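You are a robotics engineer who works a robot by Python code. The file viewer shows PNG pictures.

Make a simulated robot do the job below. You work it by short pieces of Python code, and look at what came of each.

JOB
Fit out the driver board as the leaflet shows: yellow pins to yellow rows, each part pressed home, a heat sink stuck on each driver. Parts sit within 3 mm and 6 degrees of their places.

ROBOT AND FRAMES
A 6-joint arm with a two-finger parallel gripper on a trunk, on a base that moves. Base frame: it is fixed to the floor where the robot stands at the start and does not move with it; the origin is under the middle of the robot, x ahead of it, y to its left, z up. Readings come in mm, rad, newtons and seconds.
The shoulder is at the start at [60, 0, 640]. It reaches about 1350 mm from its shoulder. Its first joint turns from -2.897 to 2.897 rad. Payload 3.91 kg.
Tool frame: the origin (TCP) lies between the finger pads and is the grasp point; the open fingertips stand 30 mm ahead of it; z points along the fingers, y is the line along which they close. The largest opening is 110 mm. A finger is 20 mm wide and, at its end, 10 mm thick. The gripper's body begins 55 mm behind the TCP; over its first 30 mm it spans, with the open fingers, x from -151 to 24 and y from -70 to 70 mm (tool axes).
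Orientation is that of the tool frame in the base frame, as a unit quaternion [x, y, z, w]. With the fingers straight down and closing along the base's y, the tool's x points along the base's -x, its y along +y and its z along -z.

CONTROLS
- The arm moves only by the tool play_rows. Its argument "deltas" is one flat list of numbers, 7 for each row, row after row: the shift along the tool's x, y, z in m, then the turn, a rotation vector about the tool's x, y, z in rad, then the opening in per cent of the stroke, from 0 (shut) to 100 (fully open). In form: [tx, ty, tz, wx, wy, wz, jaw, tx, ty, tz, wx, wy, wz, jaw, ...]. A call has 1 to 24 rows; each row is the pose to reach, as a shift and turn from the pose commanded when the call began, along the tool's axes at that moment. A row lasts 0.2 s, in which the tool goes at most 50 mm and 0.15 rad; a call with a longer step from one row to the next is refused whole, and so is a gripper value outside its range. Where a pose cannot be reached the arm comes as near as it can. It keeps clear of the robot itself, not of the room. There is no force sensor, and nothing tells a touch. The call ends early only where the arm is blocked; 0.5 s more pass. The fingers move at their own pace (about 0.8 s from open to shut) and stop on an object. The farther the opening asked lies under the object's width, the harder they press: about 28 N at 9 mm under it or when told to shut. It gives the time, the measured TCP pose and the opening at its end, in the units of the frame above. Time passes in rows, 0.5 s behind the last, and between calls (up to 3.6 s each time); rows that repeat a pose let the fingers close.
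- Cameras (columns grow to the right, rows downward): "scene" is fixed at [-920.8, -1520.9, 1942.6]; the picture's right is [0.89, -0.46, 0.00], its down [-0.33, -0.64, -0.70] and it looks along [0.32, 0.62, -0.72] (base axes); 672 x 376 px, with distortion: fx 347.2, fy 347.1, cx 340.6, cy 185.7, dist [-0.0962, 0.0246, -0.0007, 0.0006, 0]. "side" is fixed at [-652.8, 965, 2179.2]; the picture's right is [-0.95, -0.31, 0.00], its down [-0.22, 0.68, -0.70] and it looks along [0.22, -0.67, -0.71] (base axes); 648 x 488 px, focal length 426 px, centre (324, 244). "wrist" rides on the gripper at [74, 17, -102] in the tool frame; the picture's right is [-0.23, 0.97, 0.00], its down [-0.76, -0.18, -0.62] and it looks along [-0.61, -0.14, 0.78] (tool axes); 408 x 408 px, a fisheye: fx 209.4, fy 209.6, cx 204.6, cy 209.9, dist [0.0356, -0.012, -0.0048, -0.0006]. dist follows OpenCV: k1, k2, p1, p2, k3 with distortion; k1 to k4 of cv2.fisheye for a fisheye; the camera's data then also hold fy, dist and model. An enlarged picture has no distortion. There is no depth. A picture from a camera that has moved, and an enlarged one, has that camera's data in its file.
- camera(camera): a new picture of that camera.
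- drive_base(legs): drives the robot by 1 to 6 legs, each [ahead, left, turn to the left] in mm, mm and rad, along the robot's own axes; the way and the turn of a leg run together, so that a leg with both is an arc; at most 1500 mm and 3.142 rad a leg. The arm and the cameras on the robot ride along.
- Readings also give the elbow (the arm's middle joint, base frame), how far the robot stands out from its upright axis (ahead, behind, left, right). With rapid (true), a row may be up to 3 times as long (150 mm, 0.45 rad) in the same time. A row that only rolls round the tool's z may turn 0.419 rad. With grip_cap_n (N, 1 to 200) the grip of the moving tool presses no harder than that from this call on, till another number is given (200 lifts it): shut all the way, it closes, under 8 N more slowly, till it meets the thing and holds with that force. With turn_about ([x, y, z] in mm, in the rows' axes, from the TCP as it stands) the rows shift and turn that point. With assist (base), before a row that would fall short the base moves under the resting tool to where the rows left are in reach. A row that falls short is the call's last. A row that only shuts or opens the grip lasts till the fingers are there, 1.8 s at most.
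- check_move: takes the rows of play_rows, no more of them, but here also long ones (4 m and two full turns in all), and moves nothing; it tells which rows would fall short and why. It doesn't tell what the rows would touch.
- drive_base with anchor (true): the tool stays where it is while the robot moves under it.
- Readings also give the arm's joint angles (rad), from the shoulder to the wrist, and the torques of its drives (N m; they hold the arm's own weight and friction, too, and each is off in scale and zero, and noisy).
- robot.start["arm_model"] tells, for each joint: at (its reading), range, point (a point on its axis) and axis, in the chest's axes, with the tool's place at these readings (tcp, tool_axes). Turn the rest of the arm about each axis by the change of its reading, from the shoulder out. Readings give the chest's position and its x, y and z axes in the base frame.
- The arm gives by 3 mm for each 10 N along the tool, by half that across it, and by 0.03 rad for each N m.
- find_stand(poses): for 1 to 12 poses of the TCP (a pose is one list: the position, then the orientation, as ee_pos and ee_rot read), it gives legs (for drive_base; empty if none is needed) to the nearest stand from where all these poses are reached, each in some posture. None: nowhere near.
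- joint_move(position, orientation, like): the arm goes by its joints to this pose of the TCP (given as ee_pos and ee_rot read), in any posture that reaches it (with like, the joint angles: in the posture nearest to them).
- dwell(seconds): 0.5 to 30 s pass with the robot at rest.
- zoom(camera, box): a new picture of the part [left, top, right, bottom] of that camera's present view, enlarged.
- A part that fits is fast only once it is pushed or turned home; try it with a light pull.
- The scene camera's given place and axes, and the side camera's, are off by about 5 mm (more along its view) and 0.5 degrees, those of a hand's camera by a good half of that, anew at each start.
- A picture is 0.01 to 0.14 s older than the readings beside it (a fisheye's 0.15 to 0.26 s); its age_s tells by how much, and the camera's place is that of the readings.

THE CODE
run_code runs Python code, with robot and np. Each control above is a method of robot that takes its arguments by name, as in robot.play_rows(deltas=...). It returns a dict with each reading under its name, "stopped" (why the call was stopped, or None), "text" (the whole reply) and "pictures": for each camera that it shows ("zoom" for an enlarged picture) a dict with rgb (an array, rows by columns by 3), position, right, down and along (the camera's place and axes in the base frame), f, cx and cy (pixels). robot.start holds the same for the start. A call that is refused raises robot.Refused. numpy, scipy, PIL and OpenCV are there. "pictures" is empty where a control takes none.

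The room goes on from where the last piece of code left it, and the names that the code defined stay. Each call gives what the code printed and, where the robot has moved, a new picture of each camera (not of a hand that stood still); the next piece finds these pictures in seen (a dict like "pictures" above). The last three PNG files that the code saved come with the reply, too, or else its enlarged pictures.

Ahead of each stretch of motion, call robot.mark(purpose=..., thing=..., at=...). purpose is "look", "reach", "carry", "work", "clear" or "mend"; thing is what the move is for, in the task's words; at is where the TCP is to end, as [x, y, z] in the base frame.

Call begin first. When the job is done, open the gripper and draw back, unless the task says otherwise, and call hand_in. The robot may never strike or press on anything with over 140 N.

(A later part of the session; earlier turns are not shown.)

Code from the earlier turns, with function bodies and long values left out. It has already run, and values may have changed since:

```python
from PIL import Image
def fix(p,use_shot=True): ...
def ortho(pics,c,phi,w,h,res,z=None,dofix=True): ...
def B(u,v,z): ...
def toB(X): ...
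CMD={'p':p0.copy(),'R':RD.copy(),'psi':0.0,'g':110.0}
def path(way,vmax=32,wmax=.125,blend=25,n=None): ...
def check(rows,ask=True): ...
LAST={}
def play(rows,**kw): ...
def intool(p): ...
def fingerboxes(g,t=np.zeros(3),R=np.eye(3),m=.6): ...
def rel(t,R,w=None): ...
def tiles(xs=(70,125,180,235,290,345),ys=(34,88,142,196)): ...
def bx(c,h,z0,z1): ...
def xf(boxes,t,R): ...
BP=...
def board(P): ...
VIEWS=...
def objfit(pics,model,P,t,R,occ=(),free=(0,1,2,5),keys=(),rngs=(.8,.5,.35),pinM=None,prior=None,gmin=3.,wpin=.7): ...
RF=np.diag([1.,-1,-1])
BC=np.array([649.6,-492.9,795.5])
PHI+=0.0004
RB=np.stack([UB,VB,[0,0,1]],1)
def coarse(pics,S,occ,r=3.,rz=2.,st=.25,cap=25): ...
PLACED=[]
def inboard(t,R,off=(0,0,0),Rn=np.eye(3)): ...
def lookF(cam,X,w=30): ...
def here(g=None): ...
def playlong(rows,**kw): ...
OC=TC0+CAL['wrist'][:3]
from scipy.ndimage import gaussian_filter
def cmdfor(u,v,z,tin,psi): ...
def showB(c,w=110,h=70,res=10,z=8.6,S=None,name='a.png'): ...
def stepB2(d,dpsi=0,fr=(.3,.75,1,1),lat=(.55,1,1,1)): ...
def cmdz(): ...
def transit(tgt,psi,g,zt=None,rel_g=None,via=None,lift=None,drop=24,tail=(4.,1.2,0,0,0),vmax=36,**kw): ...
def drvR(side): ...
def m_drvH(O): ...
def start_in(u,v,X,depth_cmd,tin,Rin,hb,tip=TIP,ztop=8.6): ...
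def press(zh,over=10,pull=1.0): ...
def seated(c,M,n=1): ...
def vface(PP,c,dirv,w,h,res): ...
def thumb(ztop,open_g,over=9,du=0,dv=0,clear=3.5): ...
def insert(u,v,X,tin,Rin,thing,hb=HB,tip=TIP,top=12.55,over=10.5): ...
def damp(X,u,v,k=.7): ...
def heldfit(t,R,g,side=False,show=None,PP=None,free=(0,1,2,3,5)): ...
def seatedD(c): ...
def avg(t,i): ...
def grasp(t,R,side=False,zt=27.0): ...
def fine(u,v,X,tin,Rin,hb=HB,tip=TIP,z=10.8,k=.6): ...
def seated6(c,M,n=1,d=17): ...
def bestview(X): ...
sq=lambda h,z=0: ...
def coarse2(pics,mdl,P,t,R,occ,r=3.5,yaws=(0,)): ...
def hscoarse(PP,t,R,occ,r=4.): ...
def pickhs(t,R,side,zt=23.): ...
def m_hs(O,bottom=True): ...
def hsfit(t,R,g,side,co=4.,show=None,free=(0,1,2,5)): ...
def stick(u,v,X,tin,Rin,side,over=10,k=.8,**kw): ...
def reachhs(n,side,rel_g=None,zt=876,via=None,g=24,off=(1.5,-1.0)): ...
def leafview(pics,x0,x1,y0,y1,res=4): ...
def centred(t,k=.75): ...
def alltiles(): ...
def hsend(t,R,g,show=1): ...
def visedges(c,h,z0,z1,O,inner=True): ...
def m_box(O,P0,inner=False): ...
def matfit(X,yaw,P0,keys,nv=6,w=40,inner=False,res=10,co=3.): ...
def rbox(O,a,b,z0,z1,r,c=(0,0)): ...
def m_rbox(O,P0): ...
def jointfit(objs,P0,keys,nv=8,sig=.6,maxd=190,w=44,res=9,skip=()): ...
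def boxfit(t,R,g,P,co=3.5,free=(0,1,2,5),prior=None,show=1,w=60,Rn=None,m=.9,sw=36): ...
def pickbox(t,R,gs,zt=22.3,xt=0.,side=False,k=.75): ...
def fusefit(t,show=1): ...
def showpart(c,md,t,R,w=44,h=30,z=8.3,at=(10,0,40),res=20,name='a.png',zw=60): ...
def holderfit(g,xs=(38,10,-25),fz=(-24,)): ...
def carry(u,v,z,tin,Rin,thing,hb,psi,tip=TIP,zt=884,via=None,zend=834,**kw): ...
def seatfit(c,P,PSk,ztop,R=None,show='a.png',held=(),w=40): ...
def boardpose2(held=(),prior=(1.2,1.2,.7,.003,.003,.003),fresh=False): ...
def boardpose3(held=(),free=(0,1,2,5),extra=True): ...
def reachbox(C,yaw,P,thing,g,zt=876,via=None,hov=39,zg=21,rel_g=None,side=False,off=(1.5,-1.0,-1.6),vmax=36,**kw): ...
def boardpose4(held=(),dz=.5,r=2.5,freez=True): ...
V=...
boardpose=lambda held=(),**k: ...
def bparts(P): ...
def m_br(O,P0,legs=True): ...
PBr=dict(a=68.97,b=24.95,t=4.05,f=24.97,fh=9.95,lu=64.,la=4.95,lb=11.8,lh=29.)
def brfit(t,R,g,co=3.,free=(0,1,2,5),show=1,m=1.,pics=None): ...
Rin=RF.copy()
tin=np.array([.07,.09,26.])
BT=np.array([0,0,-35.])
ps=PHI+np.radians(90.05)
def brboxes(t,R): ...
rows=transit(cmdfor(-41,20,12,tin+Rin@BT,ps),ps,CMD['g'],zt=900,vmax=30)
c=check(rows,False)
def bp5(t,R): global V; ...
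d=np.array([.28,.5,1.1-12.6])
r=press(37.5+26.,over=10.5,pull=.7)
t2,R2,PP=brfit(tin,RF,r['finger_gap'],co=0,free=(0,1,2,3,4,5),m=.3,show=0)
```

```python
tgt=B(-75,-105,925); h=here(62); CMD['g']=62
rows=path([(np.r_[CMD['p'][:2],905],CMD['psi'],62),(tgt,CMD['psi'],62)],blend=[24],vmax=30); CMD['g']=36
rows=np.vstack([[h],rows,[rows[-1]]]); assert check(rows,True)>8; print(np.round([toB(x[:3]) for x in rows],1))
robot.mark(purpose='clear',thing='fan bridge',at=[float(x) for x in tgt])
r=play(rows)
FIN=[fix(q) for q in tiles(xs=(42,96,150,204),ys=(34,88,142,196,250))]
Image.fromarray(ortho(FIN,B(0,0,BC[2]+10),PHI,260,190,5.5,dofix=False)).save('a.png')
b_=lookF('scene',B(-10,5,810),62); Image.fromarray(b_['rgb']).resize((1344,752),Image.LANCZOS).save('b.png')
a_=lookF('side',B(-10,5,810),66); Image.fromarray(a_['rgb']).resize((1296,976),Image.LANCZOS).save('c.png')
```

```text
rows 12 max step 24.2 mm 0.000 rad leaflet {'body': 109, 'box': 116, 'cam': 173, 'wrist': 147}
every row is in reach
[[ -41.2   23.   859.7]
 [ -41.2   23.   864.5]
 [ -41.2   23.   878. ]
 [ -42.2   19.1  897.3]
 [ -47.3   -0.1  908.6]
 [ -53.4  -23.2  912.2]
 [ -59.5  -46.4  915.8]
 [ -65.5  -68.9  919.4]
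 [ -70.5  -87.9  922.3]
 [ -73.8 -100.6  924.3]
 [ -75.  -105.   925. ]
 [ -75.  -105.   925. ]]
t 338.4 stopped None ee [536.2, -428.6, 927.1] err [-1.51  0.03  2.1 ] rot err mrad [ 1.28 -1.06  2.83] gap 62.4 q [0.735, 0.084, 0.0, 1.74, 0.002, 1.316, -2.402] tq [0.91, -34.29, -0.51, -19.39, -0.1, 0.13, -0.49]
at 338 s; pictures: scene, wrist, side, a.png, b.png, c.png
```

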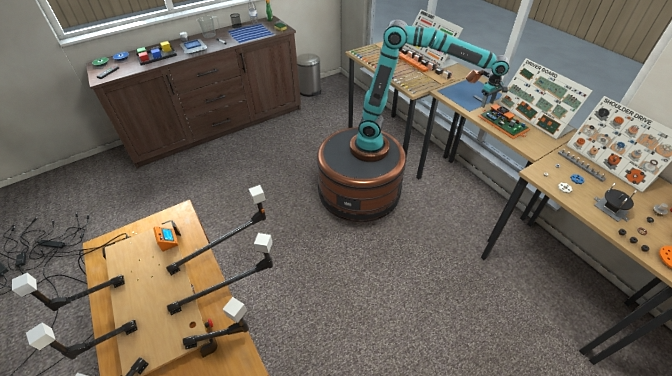

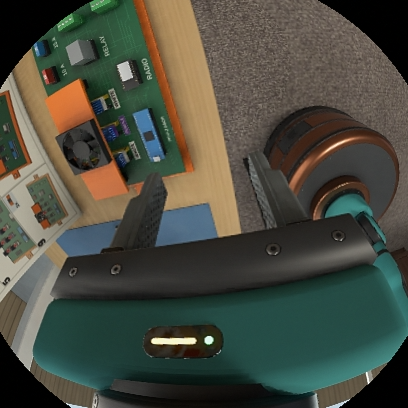

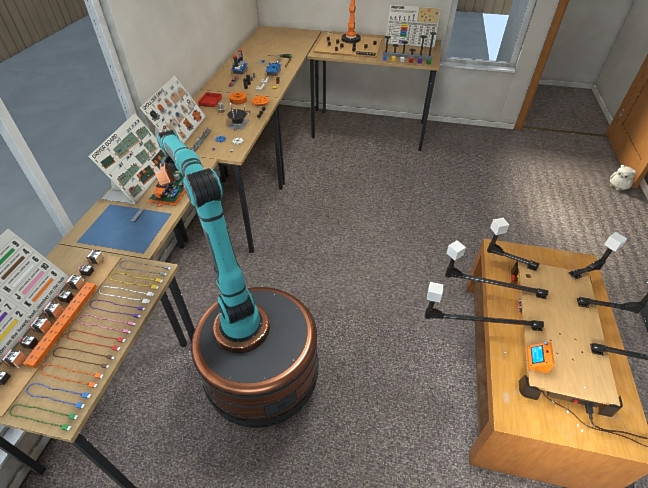

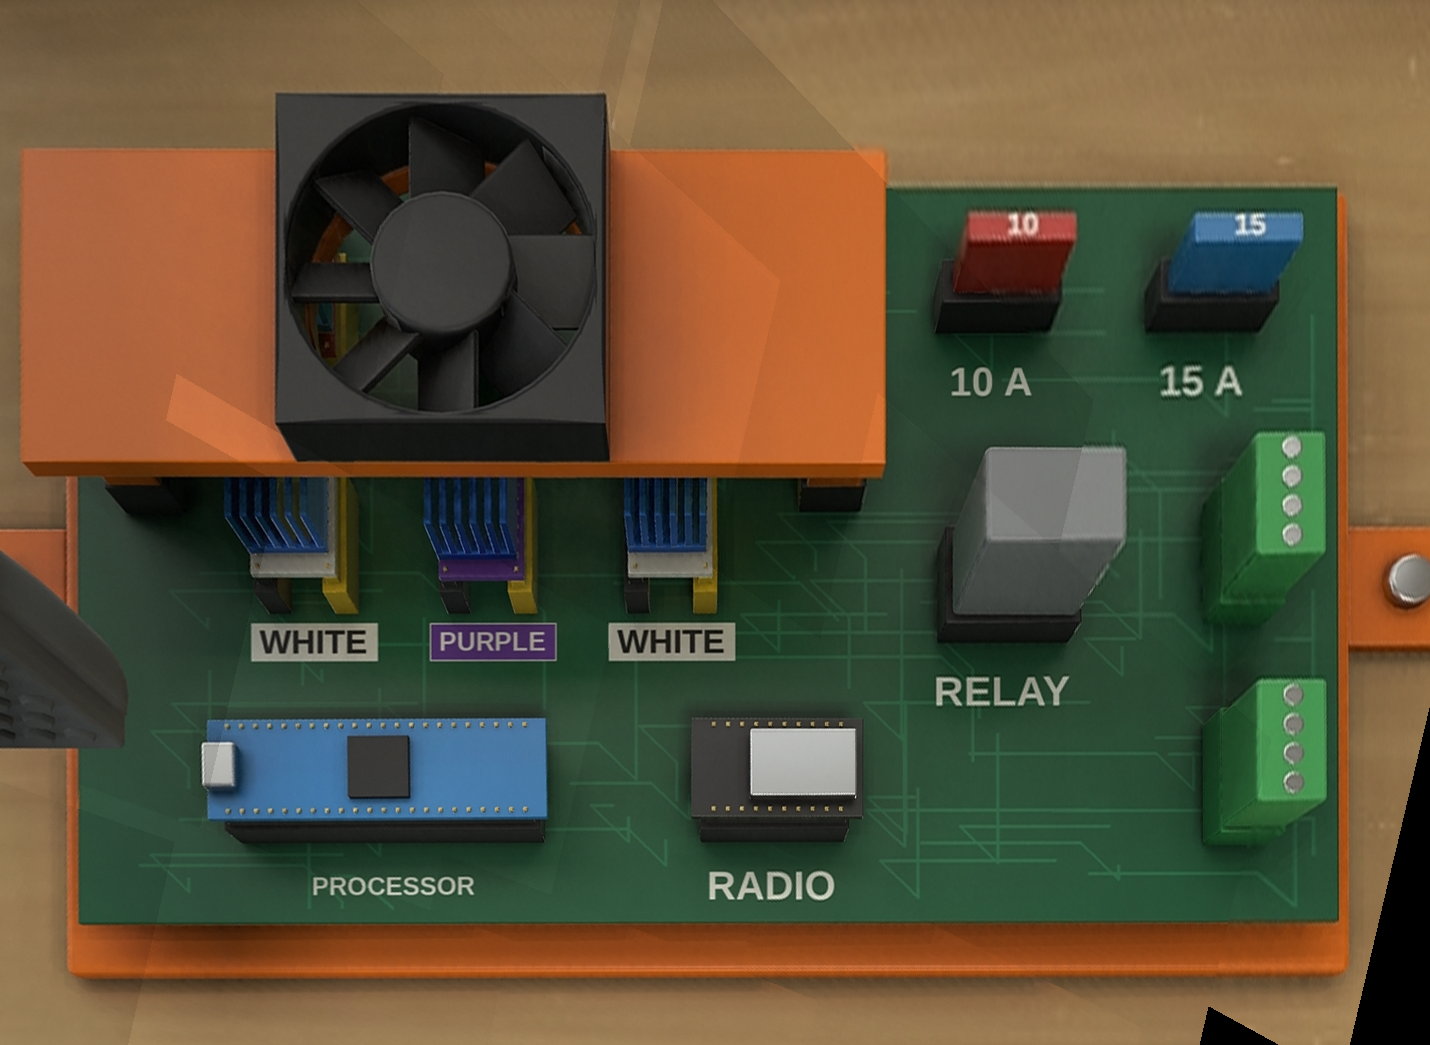

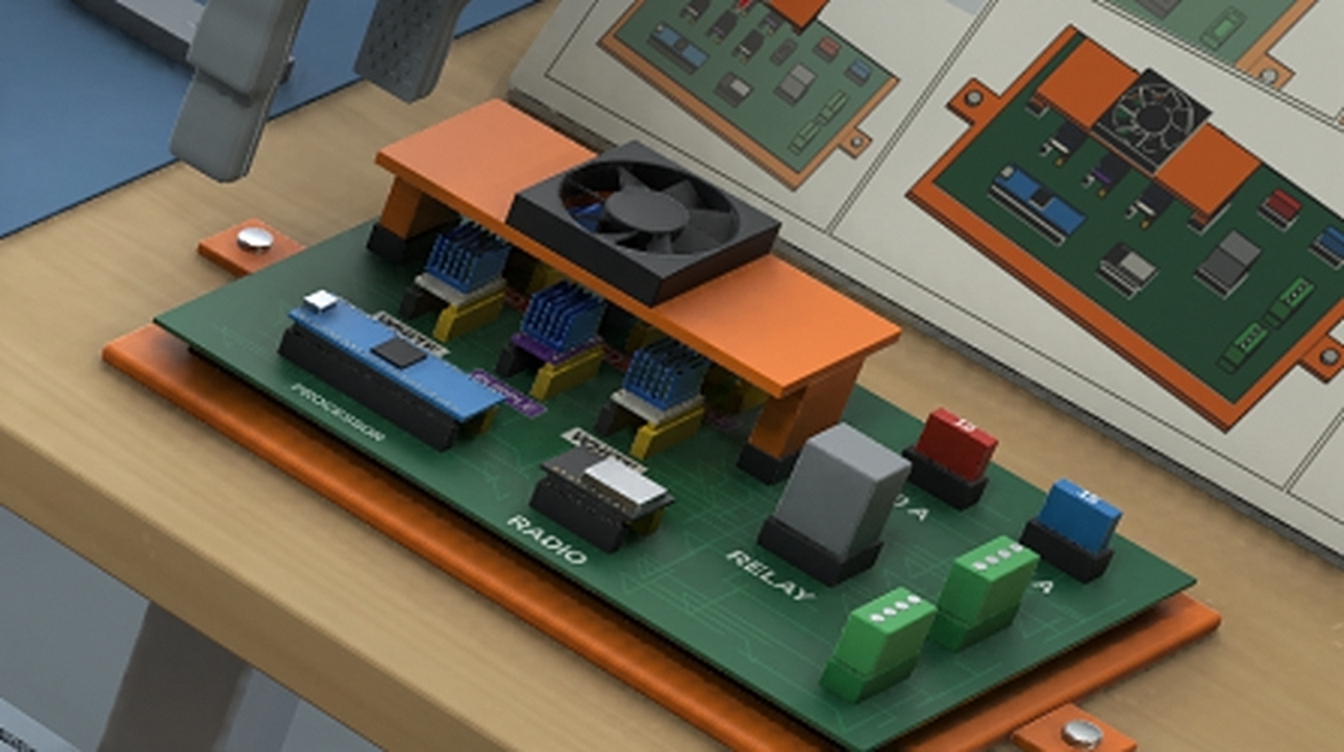

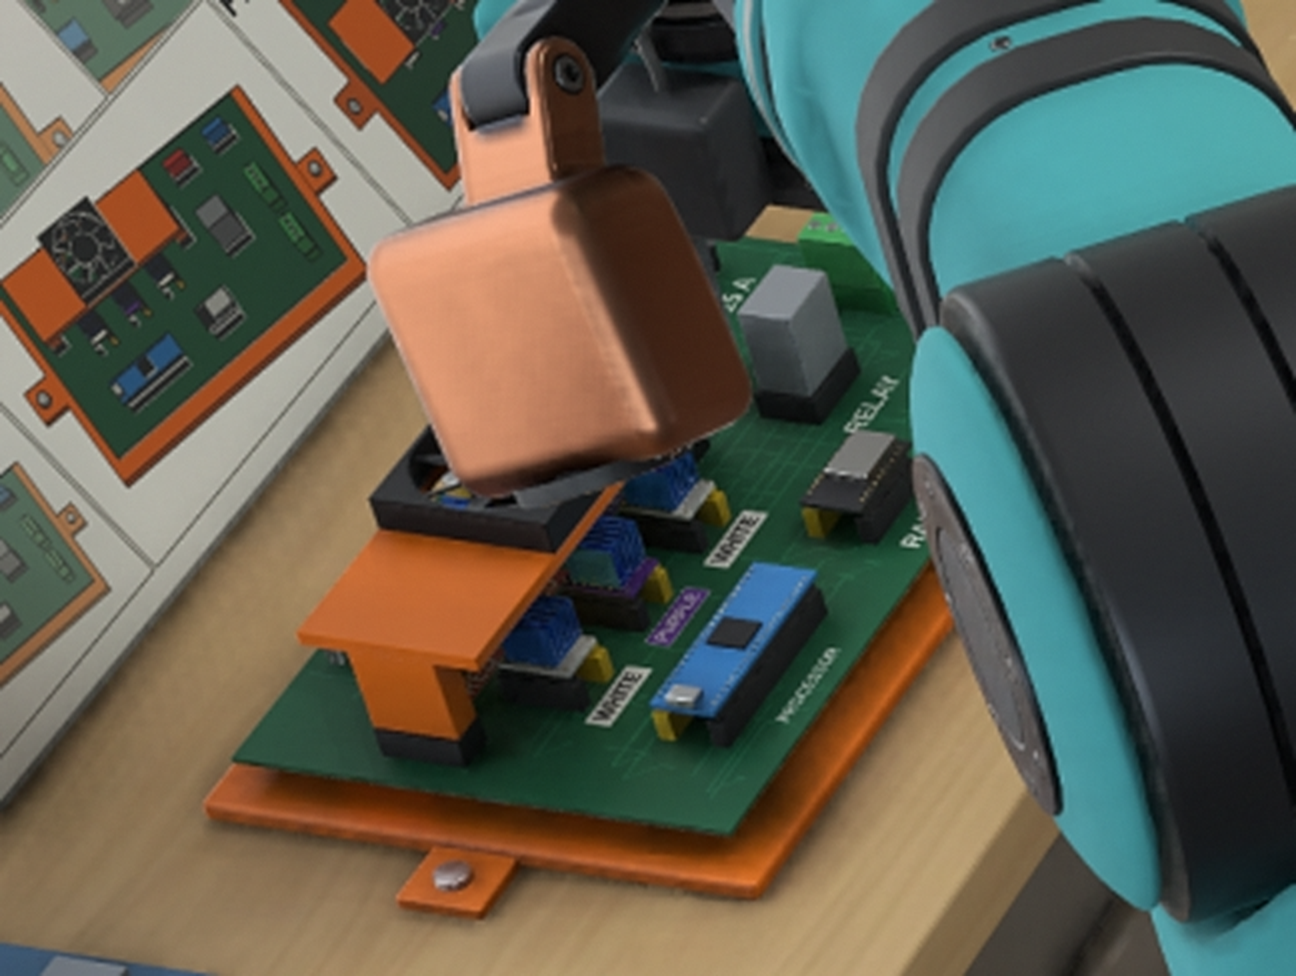

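```python
now={c:robot.camera(camera=c)['pictures'][c] for c in('scene','side')}
ims=[]
for c in('scene','side'):
    a0=robot.start['pictures'][c]['rgb']; a1=now[c]['rgb']; d=np.abs(gaussian_filter(a0.astype(float),(1,1,0))-gaussian_filter(a1.astype(float),(1,1,0))).max(2)
    v=a1.copy(); v[d>22]=(255,0,255); ims.append(np.hstack([a0[:,:648],v[:,:648]]))
Image.fromarray(np.vstack(ims)).save('a.png')
m_=lookF('side',B(-310,80,785),110); Image.fromarray(m_['rgb']).save('b.png')
```

```text
at 338 s; pictures: a.png, b.png
```

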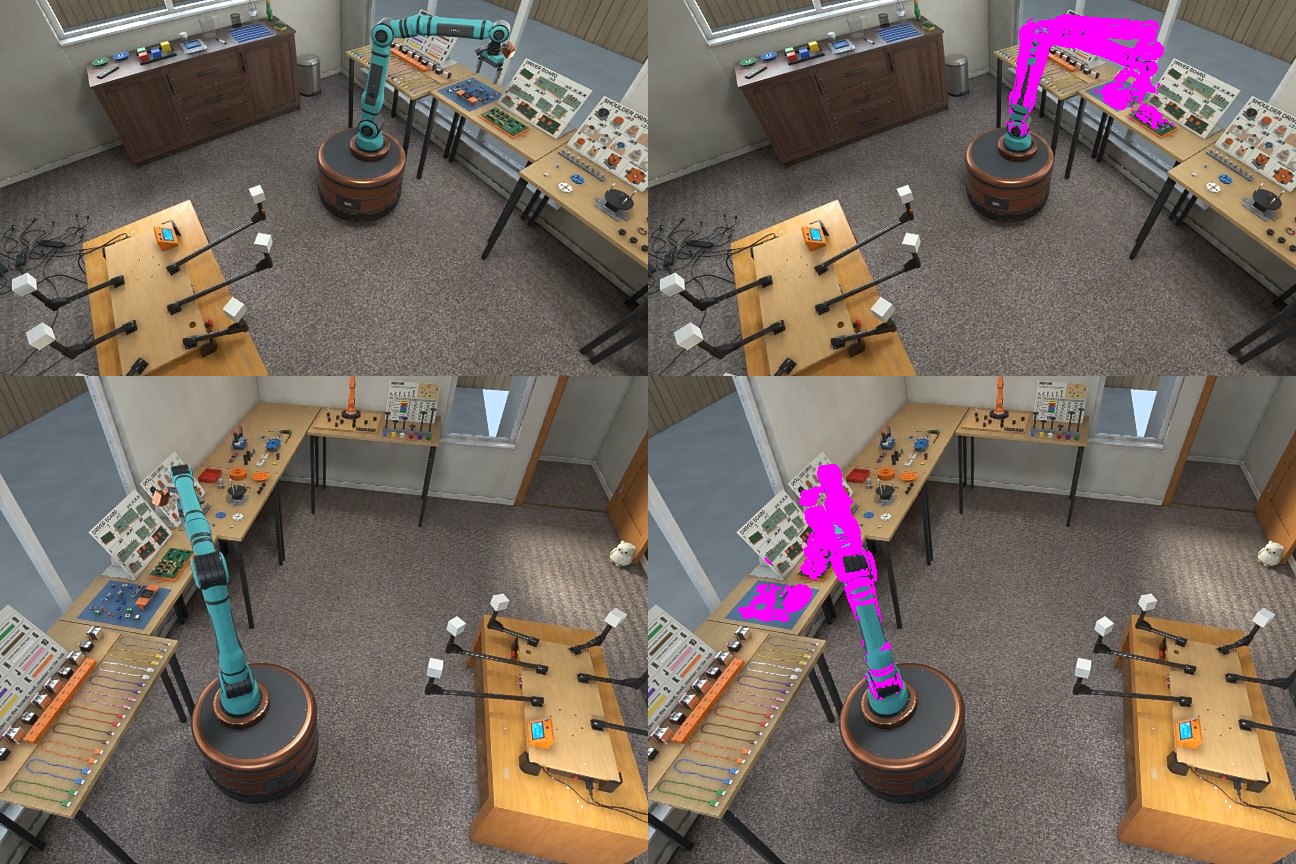

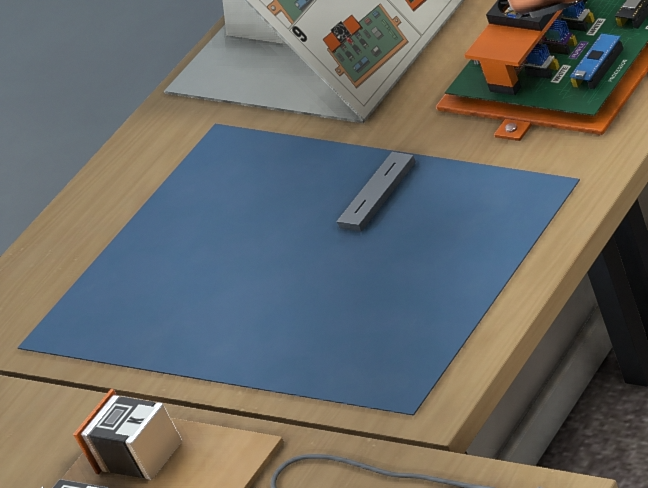

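```python
a0=robot.start['pictures']['side']['rgb'][150:215,90:155]; a1=now['side']['rgb'][150:215,90:155]
Image.fromarray(np.hstack([a0,a1])).resize((1300,650),Image.BICUBIC).save('a.png')
```

```text
at 338 s; pictures: a.png
```

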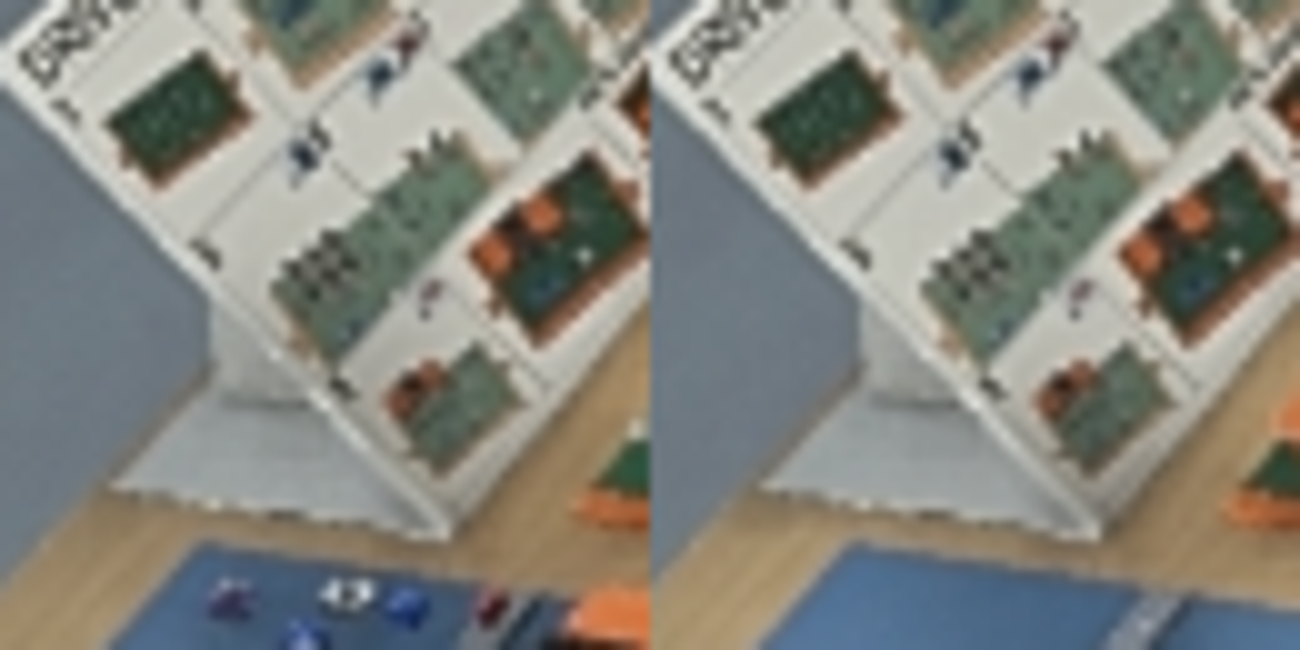

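Request:
hand_in()

```text
Handed in.
```

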